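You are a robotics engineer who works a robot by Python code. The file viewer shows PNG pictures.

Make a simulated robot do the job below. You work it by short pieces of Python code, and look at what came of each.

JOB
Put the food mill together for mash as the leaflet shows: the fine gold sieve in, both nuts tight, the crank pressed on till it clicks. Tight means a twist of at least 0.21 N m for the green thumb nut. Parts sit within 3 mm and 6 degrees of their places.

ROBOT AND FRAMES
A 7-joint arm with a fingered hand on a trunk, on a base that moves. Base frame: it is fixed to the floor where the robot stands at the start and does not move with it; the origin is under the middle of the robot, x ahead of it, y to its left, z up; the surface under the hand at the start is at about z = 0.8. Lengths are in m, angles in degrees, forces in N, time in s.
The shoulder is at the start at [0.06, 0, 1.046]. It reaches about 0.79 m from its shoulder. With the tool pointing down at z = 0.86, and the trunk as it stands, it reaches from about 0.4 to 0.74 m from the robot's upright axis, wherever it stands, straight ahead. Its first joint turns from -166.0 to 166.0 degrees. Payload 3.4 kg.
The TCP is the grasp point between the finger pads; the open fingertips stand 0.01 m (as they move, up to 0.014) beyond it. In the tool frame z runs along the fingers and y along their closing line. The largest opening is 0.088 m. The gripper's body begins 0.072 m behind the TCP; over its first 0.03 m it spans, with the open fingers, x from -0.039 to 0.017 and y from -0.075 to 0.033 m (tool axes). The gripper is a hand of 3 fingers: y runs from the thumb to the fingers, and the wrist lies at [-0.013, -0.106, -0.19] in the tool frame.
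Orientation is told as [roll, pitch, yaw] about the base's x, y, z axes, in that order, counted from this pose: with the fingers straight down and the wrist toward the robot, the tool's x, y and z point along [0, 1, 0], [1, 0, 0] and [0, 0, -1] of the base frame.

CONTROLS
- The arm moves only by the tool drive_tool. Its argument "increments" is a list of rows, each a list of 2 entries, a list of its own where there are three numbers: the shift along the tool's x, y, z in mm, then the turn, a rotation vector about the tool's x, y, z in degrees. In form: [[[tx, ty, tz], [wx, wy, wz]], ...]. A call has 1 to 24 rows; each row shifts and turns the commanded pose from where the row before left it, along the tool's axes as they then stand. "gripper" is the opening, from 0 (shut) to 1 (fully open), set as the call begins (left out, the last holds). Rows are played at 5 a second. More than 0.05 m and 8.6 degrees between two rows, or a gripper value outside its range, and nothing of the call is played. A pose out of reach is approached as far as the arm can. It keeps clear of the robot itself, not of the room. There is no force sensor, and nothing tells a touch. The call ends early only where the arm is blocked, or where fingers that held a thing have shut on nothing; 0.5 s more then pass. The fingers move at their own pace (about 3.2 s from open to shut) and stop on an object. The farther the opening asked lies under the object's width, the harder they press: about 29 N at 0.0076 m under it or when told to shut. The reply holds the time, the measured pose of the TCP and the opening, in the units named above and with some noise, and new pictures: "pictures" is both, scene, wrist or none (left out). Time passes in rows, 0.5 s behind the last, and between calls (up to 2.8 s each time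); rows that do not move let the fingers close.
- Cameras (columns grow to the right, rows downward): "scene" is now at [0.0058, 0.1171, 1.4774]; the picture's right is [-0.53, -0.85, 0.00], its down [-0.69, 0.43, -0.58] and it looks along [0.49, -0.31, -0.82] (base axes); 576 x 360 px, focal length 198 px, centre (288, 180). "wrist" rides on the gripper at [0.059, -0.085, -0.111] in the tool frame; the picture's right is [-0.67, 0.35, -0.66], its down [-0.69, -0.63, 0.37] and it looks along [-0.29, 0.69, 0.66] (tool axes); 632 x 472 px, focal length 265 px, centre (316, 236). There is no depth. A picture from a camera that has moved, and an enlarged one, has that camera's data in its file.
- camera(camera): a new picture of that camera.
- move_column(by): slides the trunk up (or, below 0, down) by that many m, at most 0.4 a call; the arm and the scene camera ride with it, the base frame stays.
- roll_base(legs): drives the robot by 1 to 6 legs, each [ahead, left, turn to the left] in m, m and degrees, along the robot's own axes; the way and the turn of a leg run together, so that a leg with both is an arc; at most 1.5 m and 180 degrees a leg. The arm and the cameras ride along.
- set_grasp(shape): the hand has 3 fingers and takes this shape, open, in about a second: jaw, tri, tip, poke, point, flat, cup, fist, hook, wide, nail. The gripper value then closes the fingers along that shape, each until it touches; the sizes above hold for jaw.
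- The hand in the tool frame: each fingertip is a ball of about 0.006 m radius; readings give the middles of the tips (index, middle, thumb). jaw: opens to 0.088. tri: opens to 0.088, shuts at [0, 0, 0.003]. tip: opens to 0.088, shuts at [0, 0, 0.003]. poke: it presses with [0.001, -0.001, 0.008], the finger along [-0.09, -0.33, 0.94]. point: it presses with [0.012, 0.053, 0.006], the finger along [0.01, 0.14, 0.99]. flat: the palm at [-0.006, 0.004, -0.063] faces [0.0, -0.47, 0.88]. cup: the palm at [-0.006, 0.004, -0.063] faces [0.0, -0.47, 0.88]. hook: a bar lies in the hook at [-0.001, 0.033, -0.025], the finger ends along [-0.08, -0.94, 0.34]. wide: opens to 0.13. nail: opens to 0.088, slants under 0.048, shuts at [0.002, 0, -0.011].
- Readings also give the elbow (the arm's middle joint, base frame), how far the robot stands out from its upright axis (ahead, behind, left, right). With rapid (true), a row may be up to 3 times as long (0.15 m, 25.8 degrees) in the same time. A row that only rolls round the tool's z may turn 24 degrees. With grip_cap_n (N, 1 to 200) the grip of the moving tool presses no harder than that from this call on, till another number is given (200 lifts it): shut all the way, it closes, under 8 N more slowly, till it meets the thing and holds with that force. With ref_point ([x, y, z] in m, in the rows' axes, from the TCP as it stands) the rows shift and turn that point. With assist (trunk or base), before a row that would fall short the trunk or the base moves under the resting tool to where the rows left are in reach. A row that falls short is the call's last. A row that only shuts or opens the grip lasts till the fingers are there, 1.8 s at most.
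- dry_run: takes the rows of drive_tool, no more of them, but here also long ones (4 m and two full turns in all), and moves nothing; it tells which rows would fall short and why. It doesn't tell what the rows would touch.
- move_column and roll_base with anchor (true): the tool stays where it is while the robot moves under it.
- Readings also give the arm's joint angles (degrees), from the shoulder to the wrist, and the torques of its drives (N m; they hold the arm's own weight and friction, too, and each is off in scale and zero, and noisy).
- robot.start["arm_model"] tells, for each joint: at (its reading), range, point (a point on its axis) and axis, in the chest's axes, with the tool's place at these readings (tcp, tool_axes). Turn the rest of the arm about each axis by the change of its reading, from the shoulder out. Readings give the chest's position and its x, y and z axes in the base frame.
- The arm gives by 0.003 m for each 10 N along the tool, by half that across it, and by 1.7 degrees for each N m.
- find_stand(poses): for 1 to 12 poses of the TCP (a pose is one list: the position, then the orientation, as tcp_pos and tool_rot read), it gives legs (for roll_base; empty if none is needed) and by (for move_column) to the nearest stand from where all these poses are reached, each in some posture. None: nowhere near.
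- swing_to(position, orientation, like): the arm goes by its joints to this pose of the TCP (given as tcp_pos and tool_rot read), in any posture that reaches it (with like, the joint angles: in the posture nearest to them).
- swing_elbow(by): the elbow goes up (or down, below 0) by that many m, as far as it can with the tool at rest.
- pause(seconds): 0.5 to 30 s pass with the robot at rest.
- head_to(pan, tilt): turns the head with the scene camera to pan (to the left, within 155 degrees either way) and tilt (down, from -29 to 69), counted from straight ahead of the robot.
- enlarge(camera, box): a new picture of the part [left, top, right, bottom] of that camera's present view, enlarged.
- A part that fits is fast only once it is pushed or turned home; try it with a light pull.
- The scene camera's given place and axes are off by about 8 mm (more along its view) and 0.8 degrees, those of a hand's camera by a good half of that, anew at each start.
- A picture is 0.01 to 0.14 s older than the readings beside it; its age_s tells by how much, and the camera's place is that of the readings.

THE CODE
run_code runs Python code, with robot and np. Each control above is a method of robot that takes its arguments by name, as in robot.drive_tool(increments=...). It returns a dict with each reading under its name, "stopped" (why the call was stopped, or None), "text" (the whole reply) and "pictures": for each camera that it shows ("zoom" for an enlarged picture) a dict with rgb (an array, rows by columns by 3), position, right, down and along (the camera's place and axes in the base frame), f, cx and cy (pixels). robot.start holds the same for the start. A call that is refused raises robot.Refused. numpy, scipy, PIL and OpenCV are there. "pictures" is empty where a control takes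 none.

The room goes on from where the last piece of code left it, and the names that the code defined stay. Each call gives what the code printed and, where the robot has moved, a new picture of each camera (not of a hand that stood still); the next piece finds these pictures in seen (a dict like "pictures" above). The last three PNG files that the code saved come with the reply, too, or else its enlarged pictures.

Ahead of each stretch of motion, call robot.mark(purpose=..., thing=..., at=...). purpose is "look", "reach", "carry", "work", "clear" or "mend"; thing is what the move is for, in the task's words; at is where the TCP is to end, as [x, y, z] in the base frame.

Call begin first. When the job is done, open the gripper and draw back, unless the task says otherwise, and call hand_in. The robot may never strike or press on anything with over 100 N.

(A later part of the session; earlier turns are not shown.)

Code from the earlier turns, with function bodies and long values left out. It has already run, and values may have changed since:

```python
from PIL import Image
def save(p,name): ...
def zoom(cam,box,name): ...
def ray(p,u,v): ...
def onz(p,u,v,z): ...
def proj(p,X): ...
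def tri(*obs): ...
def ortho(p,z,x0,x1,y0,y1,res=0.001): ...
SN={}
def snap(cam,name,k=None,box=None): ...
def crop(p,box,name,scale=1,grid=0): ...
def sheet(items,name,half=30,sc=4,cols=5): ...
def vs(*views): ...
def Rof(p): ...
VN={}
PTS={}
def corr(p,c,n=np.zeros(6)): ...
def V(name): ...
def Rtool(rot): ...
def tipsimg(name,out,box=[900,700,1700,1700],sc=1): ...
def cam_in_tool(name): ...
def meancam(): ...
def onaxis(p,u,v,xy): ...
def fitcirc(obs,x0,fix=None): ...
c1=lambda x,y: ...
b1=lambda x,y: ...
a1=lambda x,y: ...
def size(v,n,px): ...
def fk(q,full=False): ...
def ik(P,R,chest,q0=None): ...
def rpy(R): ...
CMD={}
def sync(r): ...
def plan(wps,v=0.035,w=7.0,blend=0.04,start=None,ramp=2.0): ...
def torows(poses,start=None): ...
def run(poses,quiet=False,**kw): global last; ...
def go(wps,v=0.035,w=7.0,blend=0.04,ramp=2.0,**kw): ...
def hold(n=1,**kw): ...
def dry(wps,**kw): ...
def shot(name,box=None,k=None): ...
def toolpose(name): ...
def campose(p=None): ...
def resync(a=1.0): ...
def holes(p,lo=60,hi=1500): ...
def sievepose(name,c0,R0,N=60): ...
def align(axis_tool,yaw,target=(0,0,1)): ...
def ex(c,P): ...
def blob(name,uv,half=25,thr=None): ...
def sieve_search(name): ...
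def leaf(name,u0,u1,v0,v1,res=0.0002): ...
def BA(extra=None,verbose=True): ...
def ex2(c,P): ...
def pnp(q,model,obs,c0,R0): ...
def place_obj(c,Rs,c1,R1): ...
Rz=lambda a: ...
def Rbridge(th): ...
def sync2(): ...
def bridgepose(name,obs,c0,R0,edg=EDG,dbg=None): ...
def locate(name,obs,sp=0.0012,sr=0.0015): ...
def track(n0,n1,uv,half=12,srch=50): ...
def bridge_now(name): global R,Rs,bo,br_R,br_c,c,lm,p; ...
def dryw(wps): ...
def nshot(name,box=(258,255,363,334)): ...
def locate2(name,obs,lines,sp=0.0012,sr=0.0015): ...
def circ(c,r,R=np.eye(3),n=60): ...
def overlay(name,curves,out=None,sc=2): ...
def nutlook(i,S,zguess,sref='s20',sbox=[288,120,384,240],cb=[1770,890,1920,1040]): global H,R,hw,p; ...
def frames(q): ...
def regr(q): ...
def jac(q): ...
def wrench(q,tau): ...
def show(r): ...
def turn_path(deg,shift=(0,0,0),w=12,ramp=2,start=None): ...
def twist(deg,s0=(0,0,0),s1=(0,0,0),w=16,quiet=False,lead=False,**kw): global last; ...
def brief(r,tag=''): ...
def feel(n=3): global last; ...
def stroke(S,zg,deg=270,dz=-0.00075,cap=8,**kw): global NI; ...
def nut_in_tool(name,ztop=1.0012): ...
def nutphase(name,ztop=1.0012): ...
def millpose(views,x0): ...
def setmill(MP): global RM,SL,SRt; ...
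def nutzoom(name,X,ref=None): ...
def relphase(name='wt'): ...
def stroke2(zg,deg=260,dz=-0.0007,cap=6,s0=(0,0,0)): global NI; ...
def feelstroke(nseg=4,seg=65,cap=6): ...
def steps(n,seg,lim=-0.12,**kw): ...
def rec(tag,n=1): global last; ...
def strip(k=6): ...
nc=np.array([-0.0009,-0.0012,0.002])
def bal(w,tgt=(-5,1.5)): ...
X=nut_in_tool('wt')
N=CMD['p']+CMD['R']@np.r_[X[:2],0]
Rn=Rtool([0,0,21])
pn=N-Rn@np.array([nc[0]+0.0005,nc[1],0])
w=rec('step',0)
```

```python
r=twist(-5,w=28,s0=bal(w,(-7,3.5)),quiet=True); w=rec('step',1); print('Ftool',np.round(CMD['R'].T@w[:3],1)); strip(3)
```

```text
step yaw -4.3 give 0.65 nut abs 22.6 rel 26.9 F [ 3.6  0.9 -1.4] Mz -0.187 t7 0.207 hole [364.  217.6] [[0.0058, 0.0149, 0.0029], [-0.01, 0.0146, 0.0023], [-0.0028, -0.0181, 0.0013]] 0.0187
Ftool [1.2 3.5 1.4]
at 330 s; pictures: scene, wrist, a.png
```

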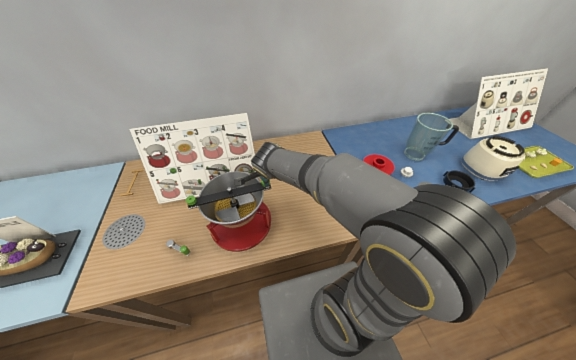

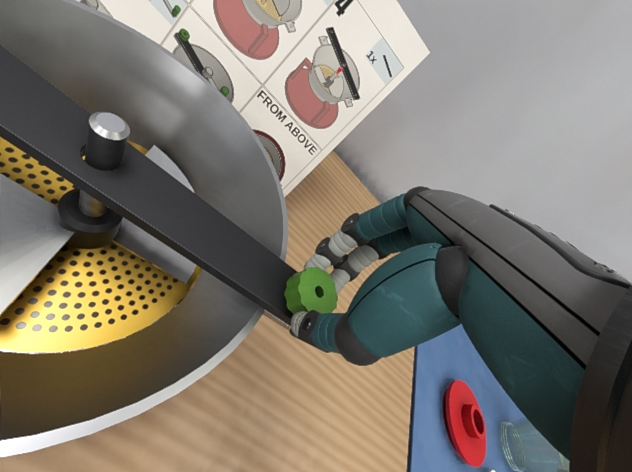

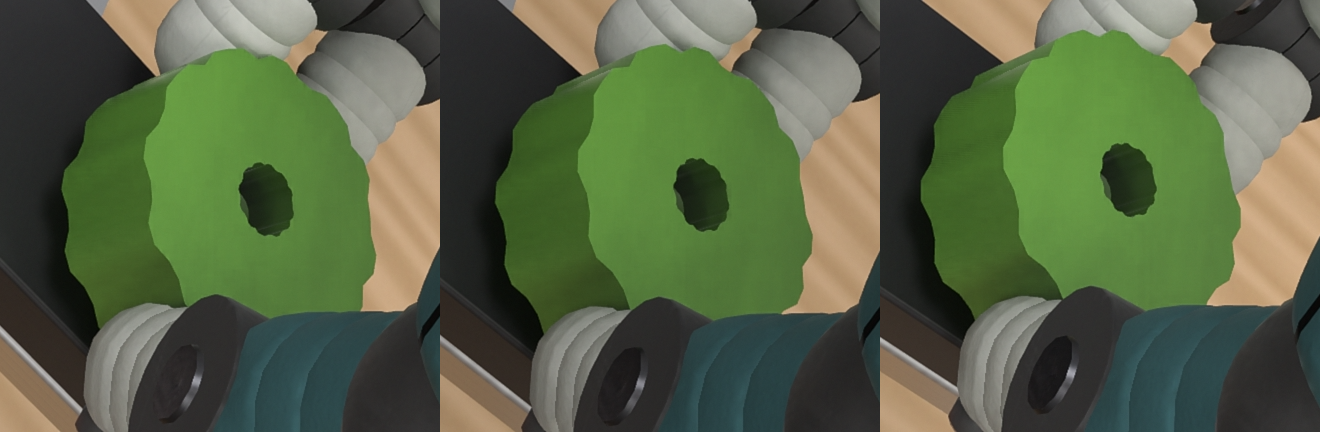

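```python
r=twist(-6,w=28,s0=bal(w,(-3,3)),quiet=True,lead=True,gripper=0.12,grip_cap_n=26); w=rec('step',0); print('Ftool',np.round(CMD['R'].T@w[:3],1)); strip(3)
```

```text
step yaw -10.7 give 0.4 nut abs 16.9 rel 27.6 F [ 8.7  7.1 -3.4] Mz -0.085 t7 0.382 hole [338.8 201.9] [[0.0023, 0.0146, 0.0029], [-0.0094, 0.0112, 0.0007], [0.001, -0.0174, 0.0019]] 0.0185
Ftool [8.7 7.2 3.4]
at 331 s; pictures: scene, wrist, a.png
```

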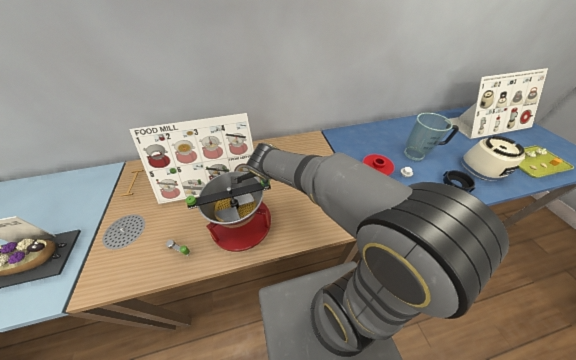

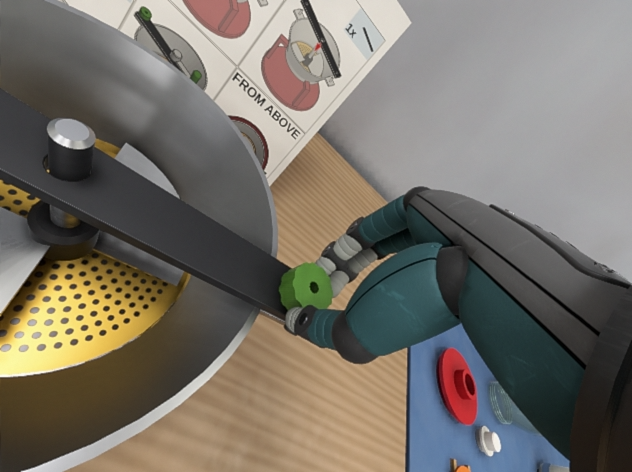

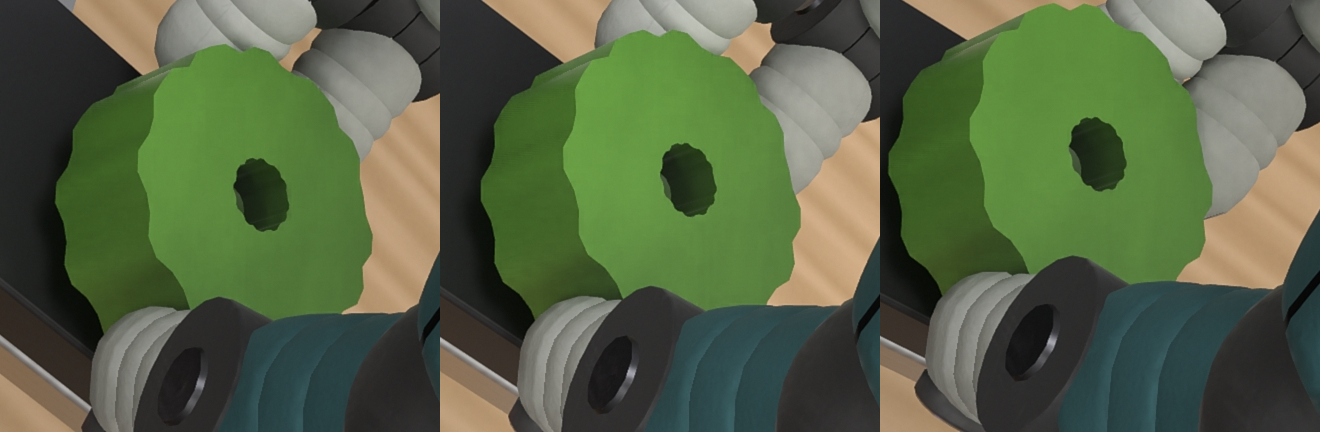

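```python
robot.mark(purpose='clear',thing='right green thumb nut',at=CMD['p'].tolist())
r=hold(1,gripper=0.46); w=rec('open',0)
X=nut_in_tool('wt');NR=CMD['p']+CMD['R']@np.r_[X[:2],0];print(NR)
print(PTS)
```

```text
t 332.1 tcp [0.6309, -0.3188, 0.9958] [0.0, -0.2, -11.0] gap 0.0407 err mm [ 1.3 -0.5 -1.2] stop None
  q [-14.7, -5.0, 6.3, 124.3, -34.8, 32.9, 56.9] tips [[0.0044, 0.0252, 0.0033], [-0.0087, 0.0262, 0.0025], [0.0001, -0.0272, 0.0025]]
  F [-0.2  0.5 -0.4] M [ 0.01  0.   -0.01] dtau [-0.12  0.12 -0.02  0.13  0.15 -0.04  0.01]
open yaw -10.9 give 0.0 nut abs 17.0 rel 27.9 F [-0.2  0.5 -0.4] Mz -0.008 t7 0.012 hole [356.  228.3] [[0.0044, 0.0252, 0.0033], [-0.0087, 0.0262, 0.0025], [0.0001, -0.0272, 0.0025]] 0.0407
[353.8 228.6] in tool [ 0.001  -0.0017 -0.0039]
[ 0.6281 -0.3169  0.997 ]
{'nut1': array([0.5761, 0.225 , 0.8177]), 'gpin': array([0.7052, 0.2207, 0.8223]), 'hub': array([0.5991, 0.0436, 0.8206]), 'bn': array([0.8432, 0.2571, 0.8162]), 'bc': array([0.9568, 0.2455, 0.8161]), 'bf': array([1.07  , 0.2339, 0.8161]), 'ltl': array([0.9466, 0.1091, 1.0659]), 'ltr': array([ 0.9382, -0.3105,  1.0658]), 'lbl': array([0.7969, 0.1124, 0.8059]), 'studR': array([ 0.6258, -0.3148,  0.9965]), 'shaft': array([ 0.5959, -0.4817,  0.9004]), 'nut2': array([ 0.8623, -0.3919,  0.8176]), 'pin': array([ 0.8173, -0.5263,  0.8223]), 'pin2': array([ 0.7775, -0.4786,  0.822 ]), 'studL': array([ 0.6309, -0.0865,  0.9964]), 'pin3': array([ 0.7634, -0.4611,  0.8223]), 'cA': array([ 0.631 , -0.4256,  0.8031]), 'cB': array([ 0.5356, -0.4541,  0.8233]), 'cC': array([ 0.561 , -0.5378,  0.8032]), 'mpin': array([ 0.6284, -0.2015,  0.9262]), 'top': array([ 0.6286, -0.2016,  1.0066]), 'tL': array([ 0.6175, -0.0733,  0.9765]), 'tR': array([ 0.612 , -0.3275,  0.9765]), 'sR': array([ 0.6314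, -0.3142,  0.9964]), 'nL': array([ 0.6133, -0.0865,  1.0012]), 'top2': array([ 0.623 , -0.2008,  1.0066]), 'sRb': array([ 0.6314, -0.3142,  0.9842])}
at 332 s; pictures: scene, wrist, 1155_zoom.png, 1156_zoom.png
```

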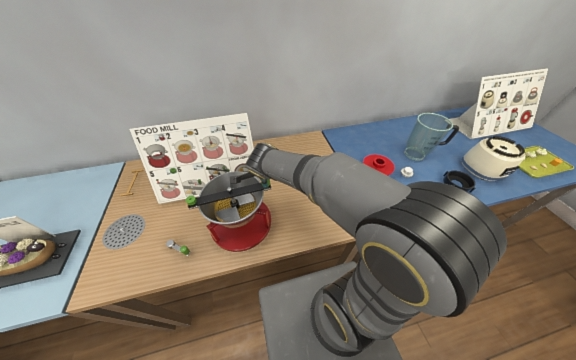

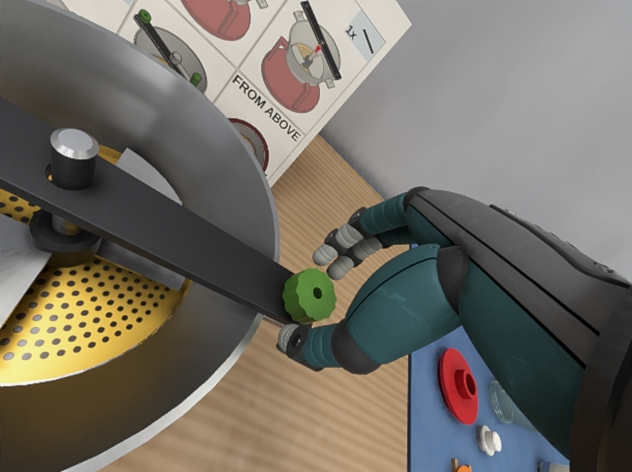

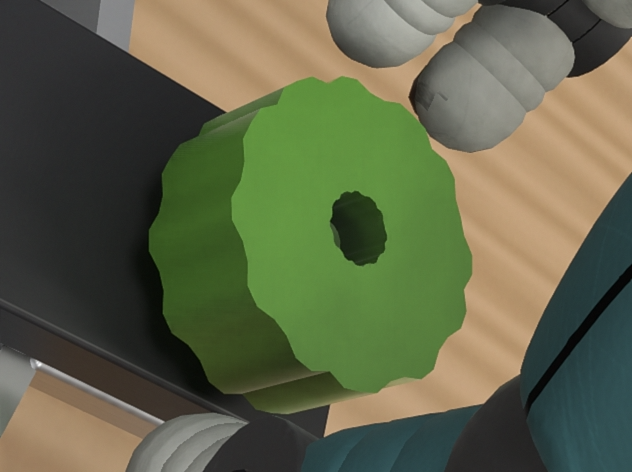

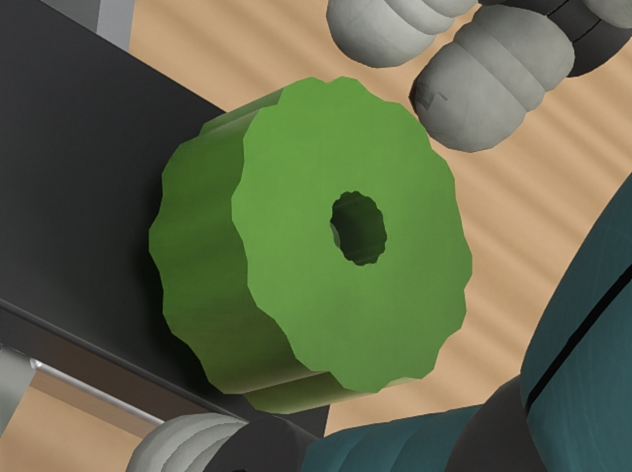

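```python
print([k for k in SN][-14:], {k:np.round(v,4) for k,v in list(VN.items())[-4:]})
shot('sA',box=(110,100,300,280)); shot('wA',box=(0,0,420,400))
print(SN['sA']['rgb'].shape,SN['wA']['rgb'].shape)
PTS['nR']=np.array([NR[0],NR[1],1.0012])
q=V('sA');it=[('sA',n,proj(q,PTS[n])) for n in ['hub','gpin','ltl','ltr','lbl','nL','top2','nR']]
q=V('wA');it+=[('wA',n,proj(q,PTS[n])) for n in ['top2','nR']]
sheet(it,'a.png',half=40,sc=4,cols=4)
Image.fromarray(SN['sA']['rgb']).save('b.png')
```

```text
['wn60', 'sn60', 'wn61', 'sn61', 'wn62', 'sn62', 'wn63', 'sn63', 'wn64', 'sn64', 'wn65', 'sn65', 'wn66', 'sn66'] {'sn63': array([-0.0001, -0.0003, -0.    , -0.0006,  0.0002, -0.0005]), 'sn64': array([-0.0001, -0.0003, -0.    , -0.0006,  0.0002, -0.0005]), 'sn65': array([-0.0001, -0.0003, -0.    , -0.0006,  0.0002, -0.0005]), 'sn66': array([-0.0001, -0.0003, -0.    , -0.0006,  0.0002, -0.0005])}
(2160, 3456, 3) (1888, 2528, 3)
at 332 s; pictures: a.png
```

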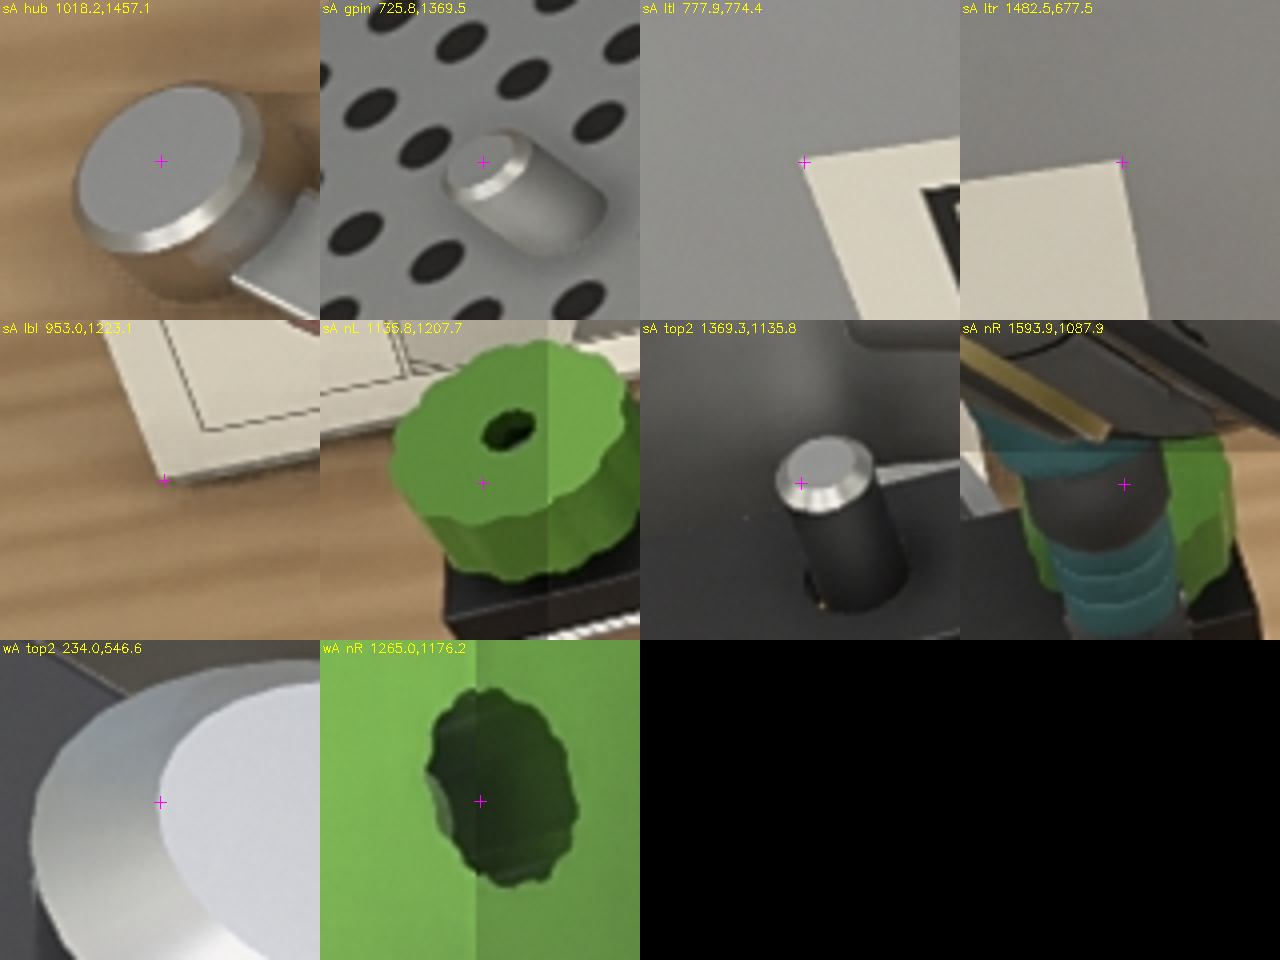

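```python
locate('sA',{'hub':(1018.3,1456.0),'gpin':(726,1369),'ltl':(777.2,773.6),'ltr':(1482.3,676.9),'lbl':(953,1223)})
q=V('sA');hl=blob('sA',(1142,1194),12,thr=60);nL=onz(q,*hl,1.0012);top=onz(q,1375.3,1130.7,1.0066);print(hl,nL,top,NR,np.linalg.norm(nL[:2]-NR[:2]),np.degrees(np.arctan2(*(nL-NR)[1::-1])),(nL+NR)/2)
crop(SN['sA'],(960,1400,1180,1570),'a.png',5,20)
crop(SN['sA'],(760,660,1640,1300),'b.png',1.5,0)
print([k for k in SN])
```

```text
view sA [-0.2  0.1 -0.1] [ 0.01  0.02 -0.02] [ 0.   0.4 -0.2 -0.1  0.4  0.2 -0.1 -0.2 -0.1 -0.5]
(np.float64(1142.142857142857), np.float64(1194.6785714285713)) [ 0.6201 -0.0892  1.0012] [ 0.625  -0.204   1.0066] [ 0.6281 -0.3169  0.997 ] 0.22784686905873977 92.01983848745718 [ 0.6241 -0.2031  0.9991]
['w0', 's0', 'w1', 's1', 'w2', 's2', 'w3', 'w4', 's3', 'w5', 'w6', 'w7', 'w8', 'w9', 's4', 'w10', 'w11', 'w12', 'w13', 'w14', 'w15', 'w16', 'w17', 's5', 'w18', 'w19', 'w20', 'w21', 's6', 'w22', 's7', 'w23', 's8', 'w24', 's9', 'w25', 's10', 'sb', 'sb2', 'w26', 's11', 'w27', 'w28', 's12', 'w29', 'w30', 'w31', 'w32', 'w33', 's13', 'w34', 's14', 's15', 'w35', 'w36', 's16', 'w37', 's17', 'w38', 's18', 'w39', 's19', 'w40', 'w41', 'wn0', 'w42', 'wn1', 's20', 'wn2', 'sn2', 'wn3', 'sn3', 'wn4', 'sn4', 'wn5', 'sn5', 'wn6', 'sn6', 'wn7', 'sn7', 'w43', 'wn8', 'wn9', 'sn9', 'wn10', 'wn11', 'wn12', 'sn12', 'wend', 'wn13', 'sn13', 'wn14', 'sn14', 'wn15', 'sn15', 'wn30', 'wn16', 'sn16', 's21', 'w44', 's22', 'w45', 'wn40', 's23', 'wn41', 'wn17', 'sn17', 'wt', 'w46', 's24', 'wn50', 's25', 'wn51', 'wn52', 'w53', 'wn53', 's26', 'wn60', 'sn60', 'wn61', 'sn61', 'wn62', 'sn62', 'wn63', 'sn63', 'wn64', 'sn64', 'wn65', 'sn65', 'wn66', 'sn66', 'sA', 'wA']
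at 332 s; pictures: a.png, b.png
```

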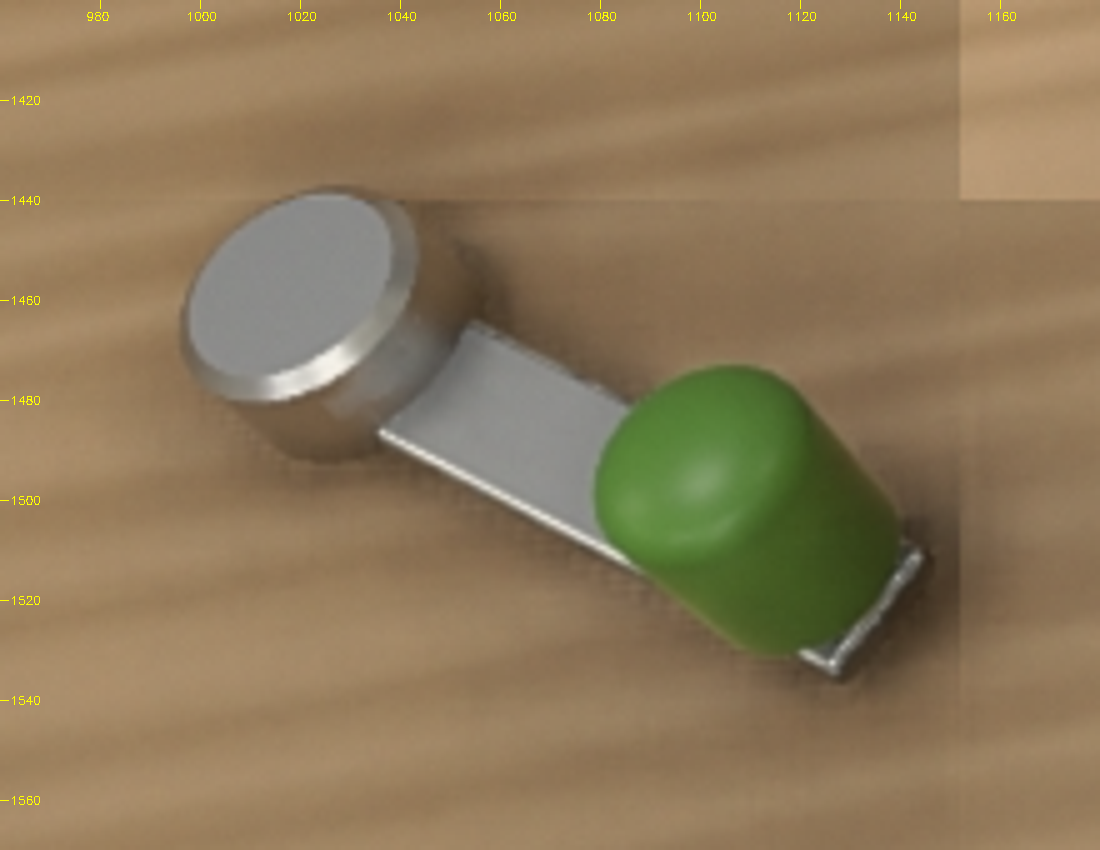

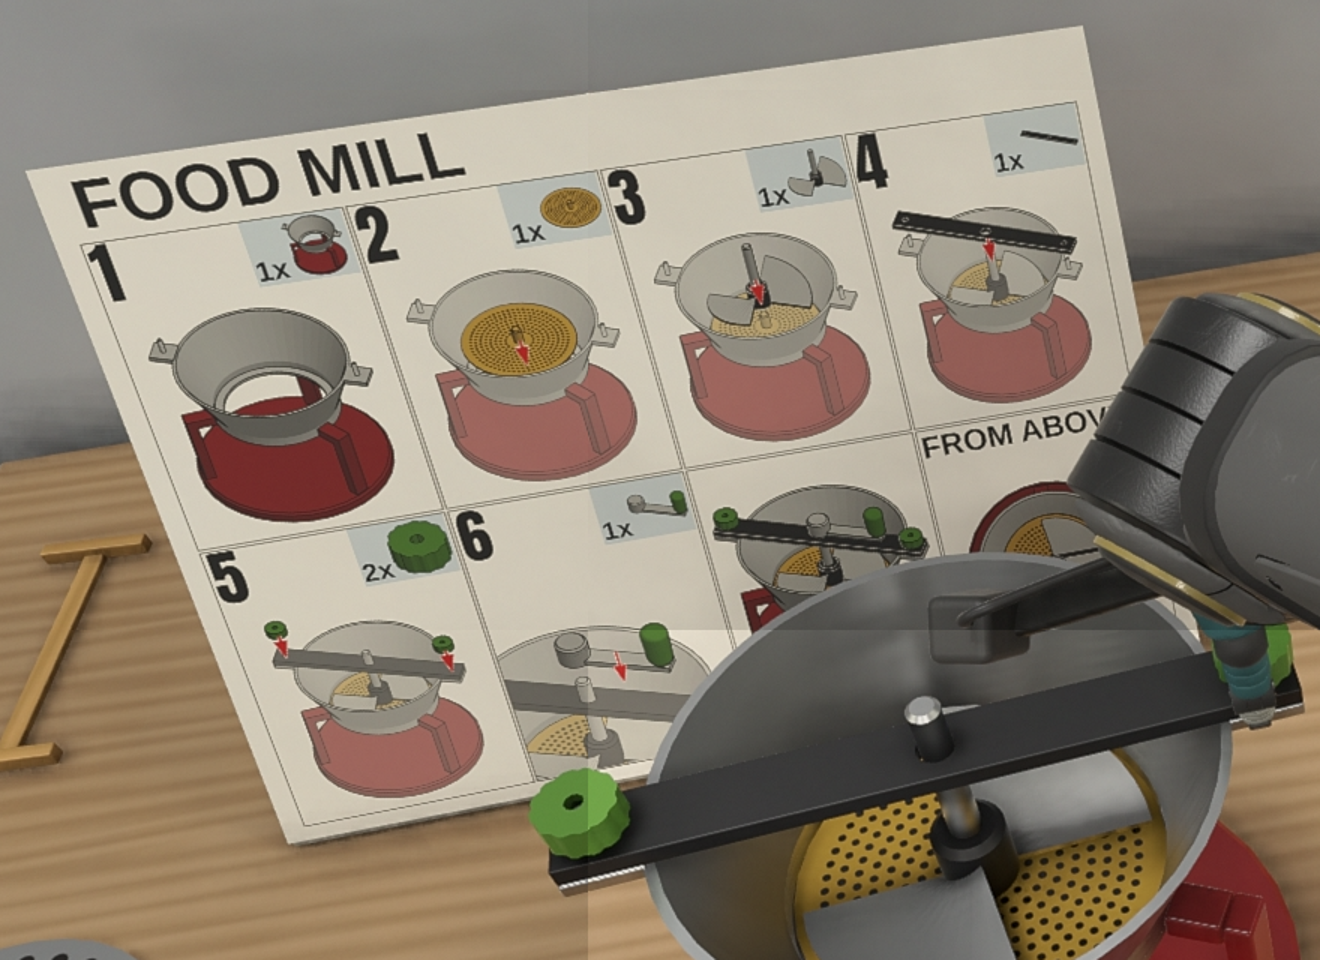

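```python
PTS['nL']=nL;PTS['top2']=top;MP=np.array([0.6241,-0.2031,92.02]);setmill(MP)
Rn=Rtool([0,0,42]);pn=nL-Rn@np.array([nc[0],nc[1],0]);pn[2]=0.997
p0=CMD['p'].copy()
wps=[(np.r_[p0[:2],1.045],[0,0,-6]),(np.r_[pn[:2],1.045],[0,0,39]),(pn,Rn)]
dry(wps,blend=0.025)
ps=plan(wps,v=0.03,blend=0.025)
for p_,R_ in ps: print(np.round(p_,4),round(rpy(R_)[2],1))
```

```text
[ 0.6201 -0.089   0.9964] [ 0.6281 -0.3172  0.9964]
every row is in reach
fingertips at the last pose, as now bent (base frame): [[0.636, -0.067, 0.994], [0.646, -0.077, 0.994], [0.6, -0.106, 0.995]]
[ 0.6296 -0.3183  1.0044] -10.2
[ 0.6296 -0.318   1.0264] -7.9
[ 0.6291 -0.3052  1.0433] -3.8
[ 0.6279 -0.2772  1.045 ] 2.0
[ 0.6268 -0.2475  1.045 ] 7.8
[ 0.6256 -0.2179  1.045 ] 13.6
[ 0.6244 -0.1882  1.045 ] 19.4
[ 0.6232 -0.1585  1.045 ] 25.2
[ 0.622  -0.1288  1.045 ] 31.0
[ 0.6209 -0.1008  1.0433] 36.8
[ 0.6204 -0.0881  1.0264] 40.1
[ 0.6204 -0.0878  1.0044] 41.5
[ 0.6204 -0.0878  0.997 ] 42.0
at 332 s; pictures: scene, wrist
```

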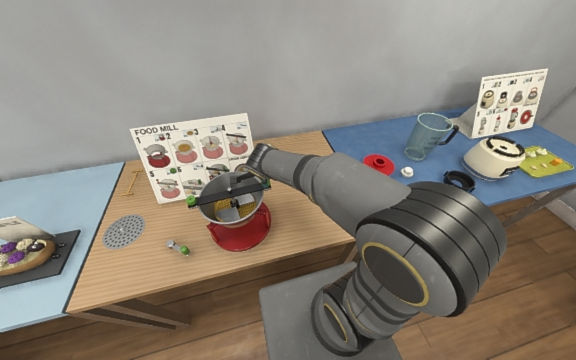

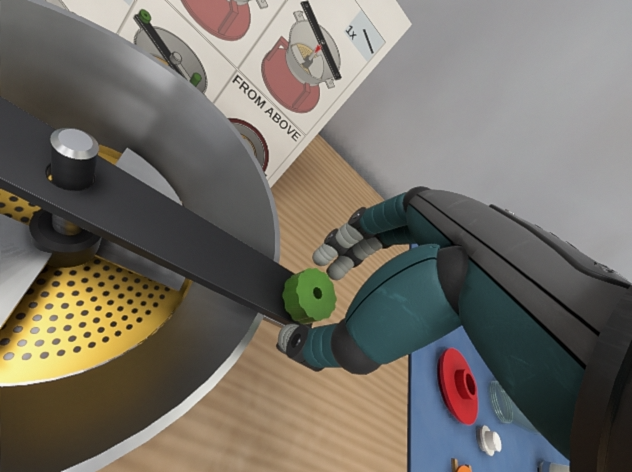

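```python
robot.mark(purpose='reach',thing='left green thumb nut',at=pn.tolist())
go(wps,v=0.028,blend=0.022,ramp=3,gripper=0.46)
X=nut_in_tool('wt');w=rec('open',0);strip(3)
```

```text
t 335.7 tcp [0.619, -0.0904, 0.9968] [-0.3, 0.0, 42.0] gap 0.0405 err mm [-1.4 -2.6 -0.2] stop None
  q [-31.2, 14.7, 9.4, 100.7, -2.2, 27.7, -1.1] tips [[0.0044, 0.0252, 0.0033], [-0.0087, 0.0262, 0.0025], [0.0001, -0.0272, 0.0025]]
  F [ 0.1  0.3 -0.6] M [ 0.   -0.01 -0.03] dtau [ 0.02 -0.02  0.13  0.5  -0.02 -0.04  0.02]
[362.2 223.5] in tool [ 0.0005 -0.0007 -0.0039]
open yaw 41.9 give -0.0 nut abs 11.7 rel 29.8 F [ 0.1  0.3 -0.6] Mz -0.026 t7 0.022 hole [362.1 223.7] [[0.0044, 0.0252, 0.0033], [-0.0087, 0.0262, 0.0025], [0.0001, -0.0272, 0.0025]] 0.0405
at 336 s; pictures: scene, wrist, a.png
```

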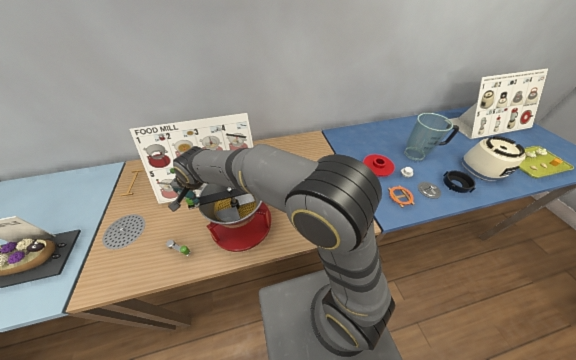

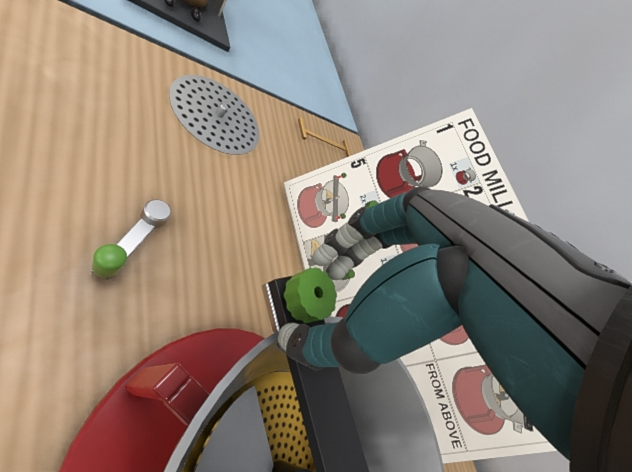

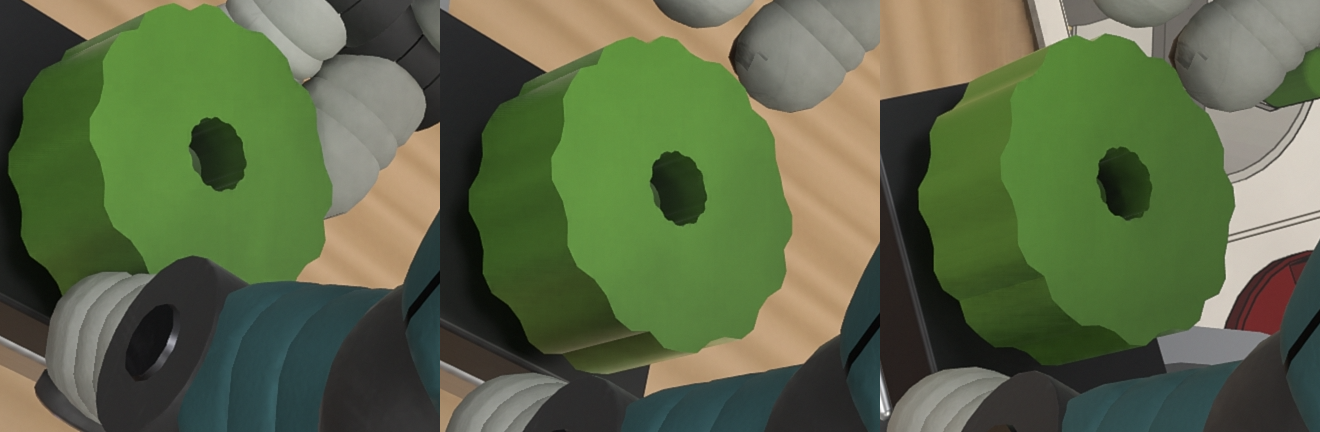

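```python
shot('wB',box=(60,60,500,300))
pn=CMD['p']+CMD['R']@np.array([X[0]+0.0006,X[1]+0.0016,0])
robot.mark(purpose='work',thing='left green thumb nut',at=pn.tolist())
run([(pn,CMD['R'])]*4,gripper=0.16,grip_cap_n=26,quiet=True);w=rec('grip',0);print('Ftool',np.round(CMD['R'].T@w[:3],1));strip(3)
```

```text
grip yaw 41.8 give -0.2 nut abs 12.2 rel 0.4 F [ 4.3  4.3 -1.6] Mz 0.023 t7 0.042 hole [370.3 228.5] [[0.0061, 0.0142, 0.003], [-0.0098, 0.0149, 0.0017], [0.0, -0.0173, 0.0021]] 0.0187
Ftool [0.3 6.  1.6]
at 337 s; pictures: scene, wrist, a.png
```

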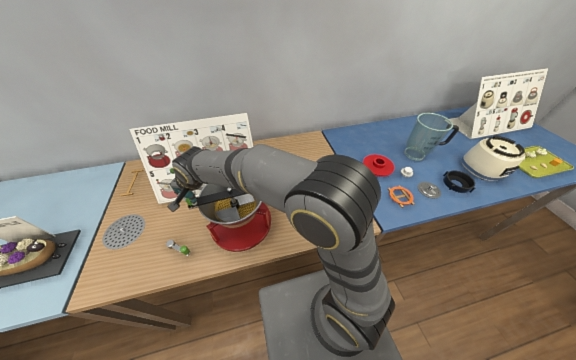

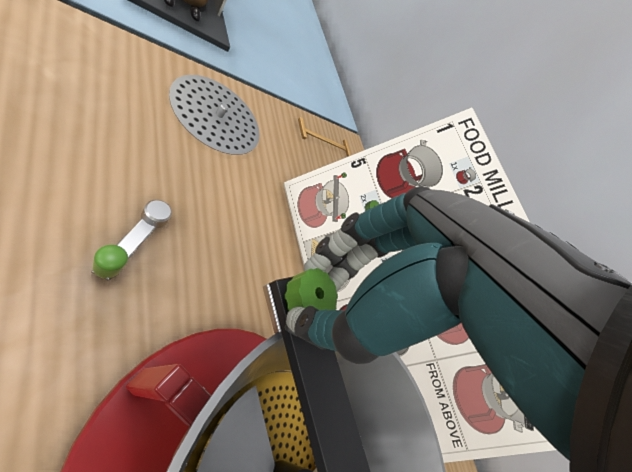

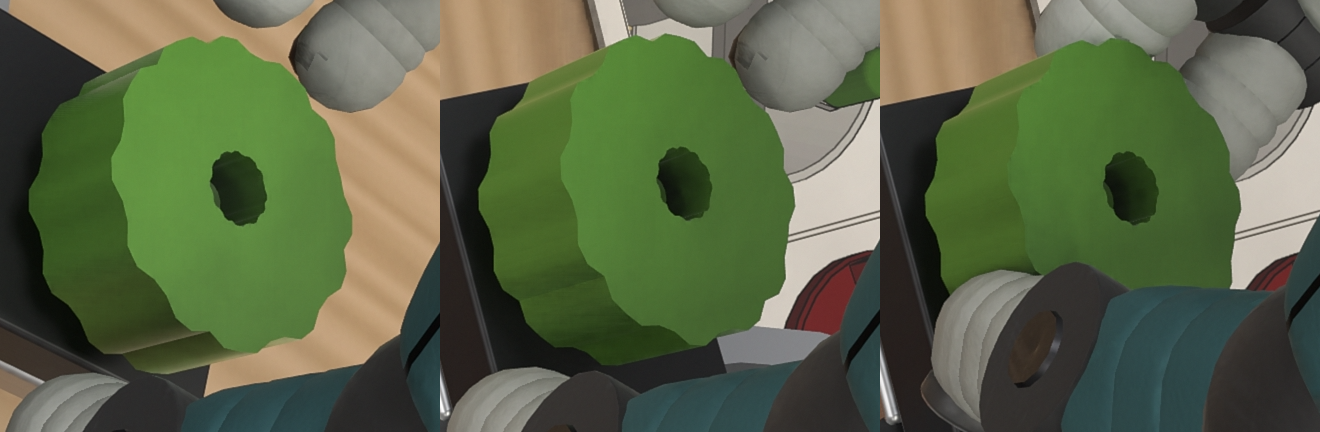

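```python
r=twist(-14,w=16,s0=bal(w,(-2.5,2)),quiet=True); w=rec('step',0); print('Ftool',np.round(CMD['R'].T@w[:3],1)); strip(3)
```

```text
step yaw 28.2 give 0.3 nut abs 12.9 rel 14.7 F [ 5.4  2.6 -1.2] Mz -0.129 t7 0.152 hole [385.2 242.9] [[0.0061, 0.0142, 0.003], [-0.0093, 0.015, 0.0032], [-0.0037, -0.018, 0.0022]] 0.0187
Ftool [-0.3  6.   1.2]
at 338 s; pictures: scene, wrist, a.png
```

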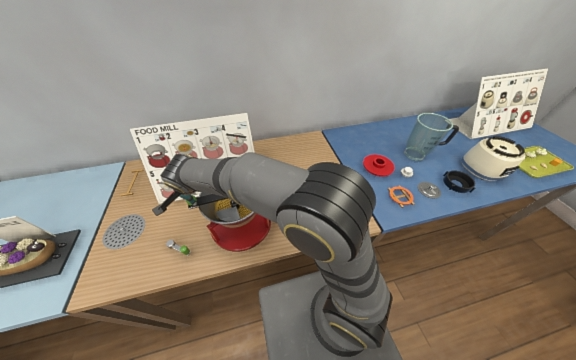

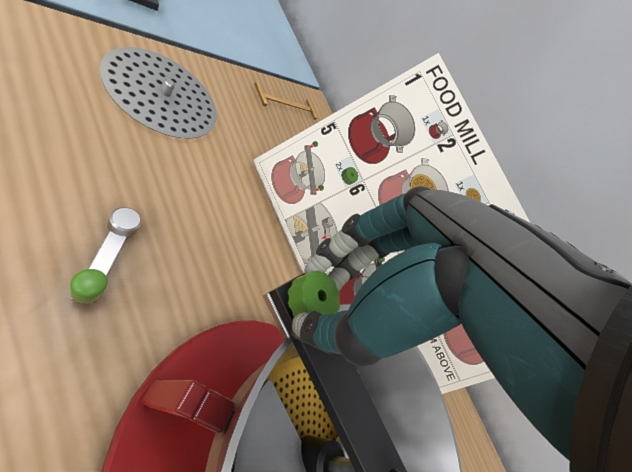

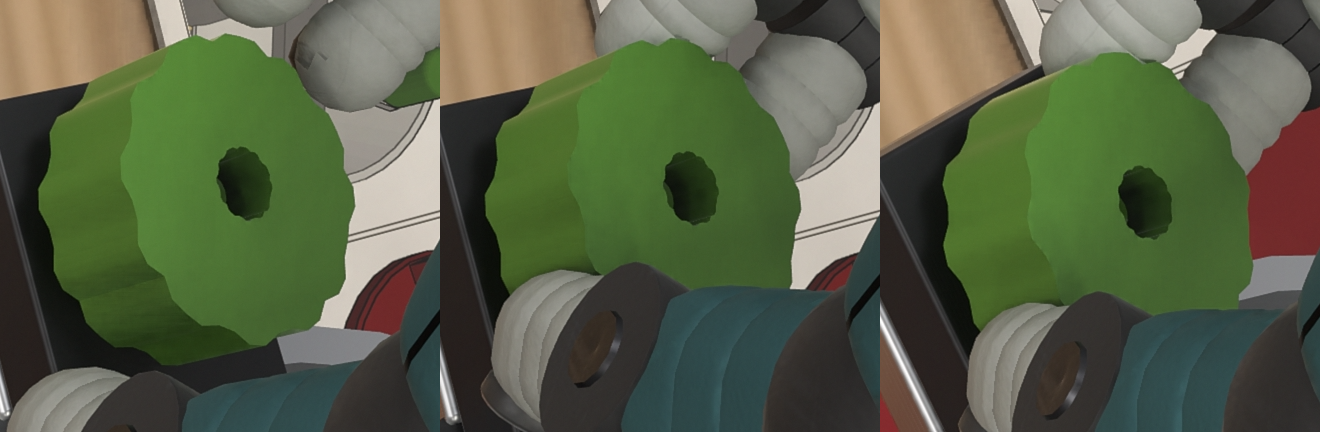

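```python
r=twist(-7,w=28,s0=bal(w,(-2.5,2)),quiet=True,gripper=0.12,grip_cap_n=26); w=rec('step',1); print('Ftool',np.round(CMD['R'].T@w[:3],1)); strip(3)
```

```text
step yaw 21.6 give 0.8 nut abs 12.1 rel 20.5 F [ 4.6 -1.5 -1. ] Mz -0.27 t7 0.152 hole [392.3 247.9] [[0.0047, 0.0126, 0.0019], [-0.0093, 0.015, 0.0032], [-0.0047, -0.0185, 0.0022]] 0.0175
Ftool [-3.1  3.8  1. ]
at 340 s; pictures: scene, wrist, a.png
```

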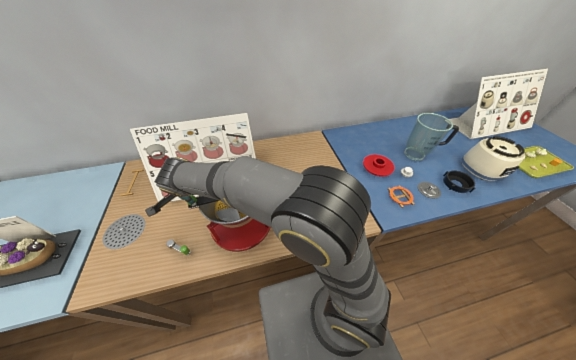

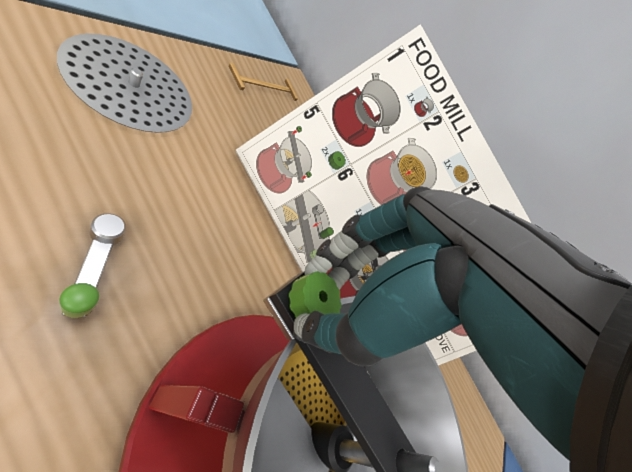

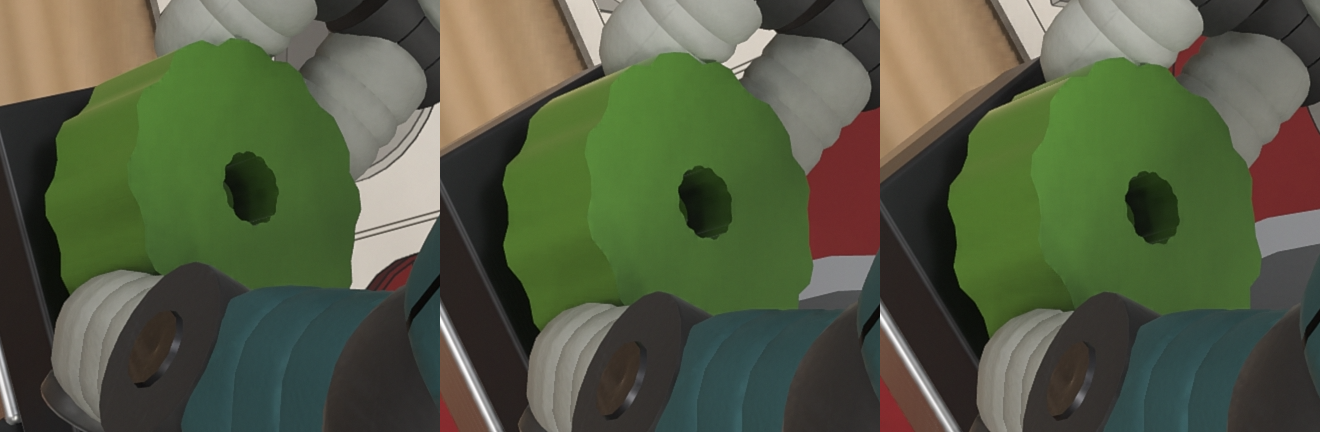

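```python
r=twist(-5,w=28,s0=bal(w,(-2.5,2.5)),quiet=True); w=rec('step',0); print('Ftool',np.round(CMD['R'].T@w[:3],1)); strip(3)
```

```text
step yaw 16.6 give 0.8 nut abs 5.9 rel 19.3 F [ 2.6 -0.4 -1.3] Mz -0.353 t7 0.262 hole [390.3 242.8] [[0.0052, 0.0141, 0.0034], [-0.0093, 0.015, 0.0032], [-0.0033, -0.0171, 0.0016]] 0.0182
Ftool [-1.1  2.4  1.3]
at 341 s; pictures: scene, wrist, a.png
```

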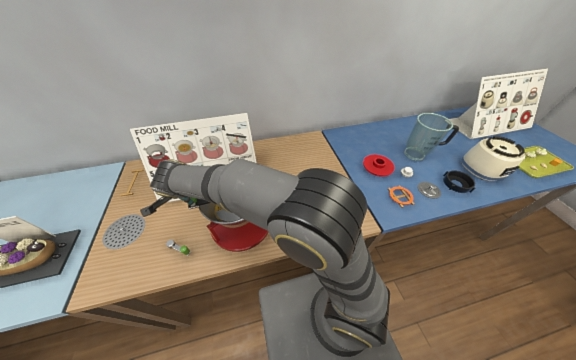

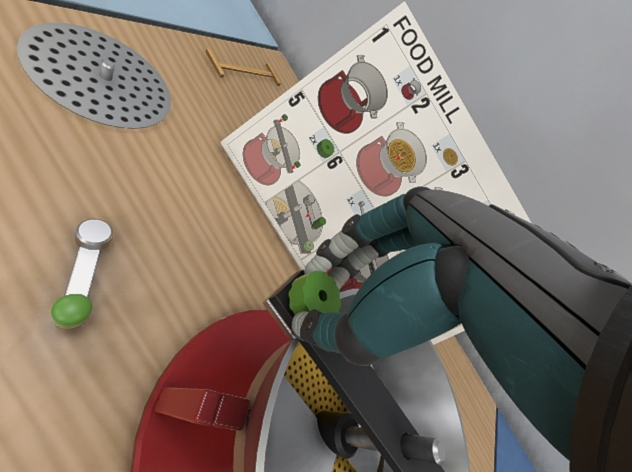

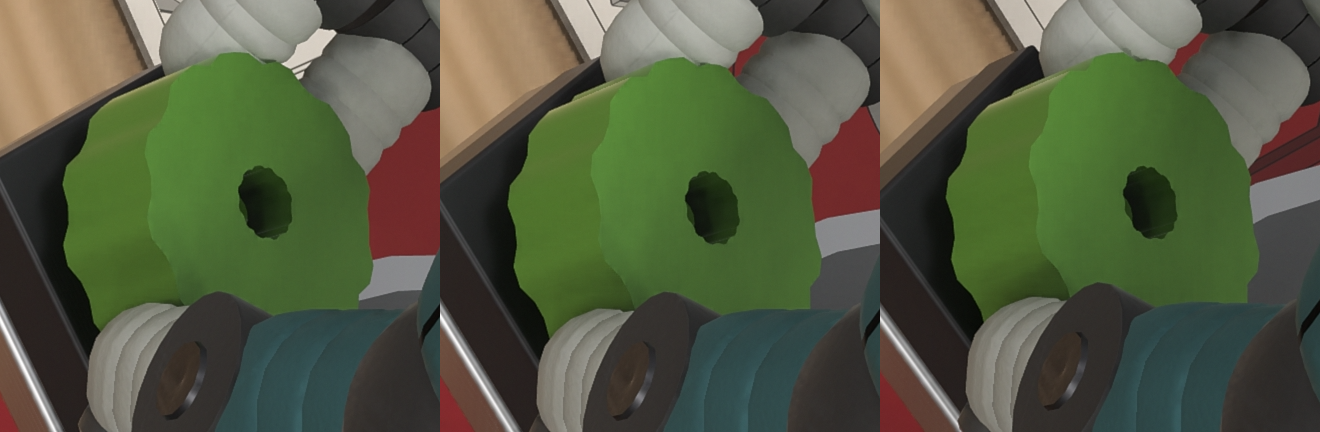

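```python
shot('wC',box=(0,0,480,472))
a=crop(SN['wC'],(170,840,490,1380),None,2,20);b=crop(SN['wB'],(330,700,730,1240),None,2,20)
Image.fromarray(np.hstack([a,b])).save('a.png')
it=[(v,n,proj(V(v),PTS[n])) for v in ['wB','wC'] for n in ['hub','gpin','ltl','lbl']]
sheet(it,'b.png',half=50,sc=3,cols=4)
```

```text
at 341 s; pictures: a.png, b.png
```

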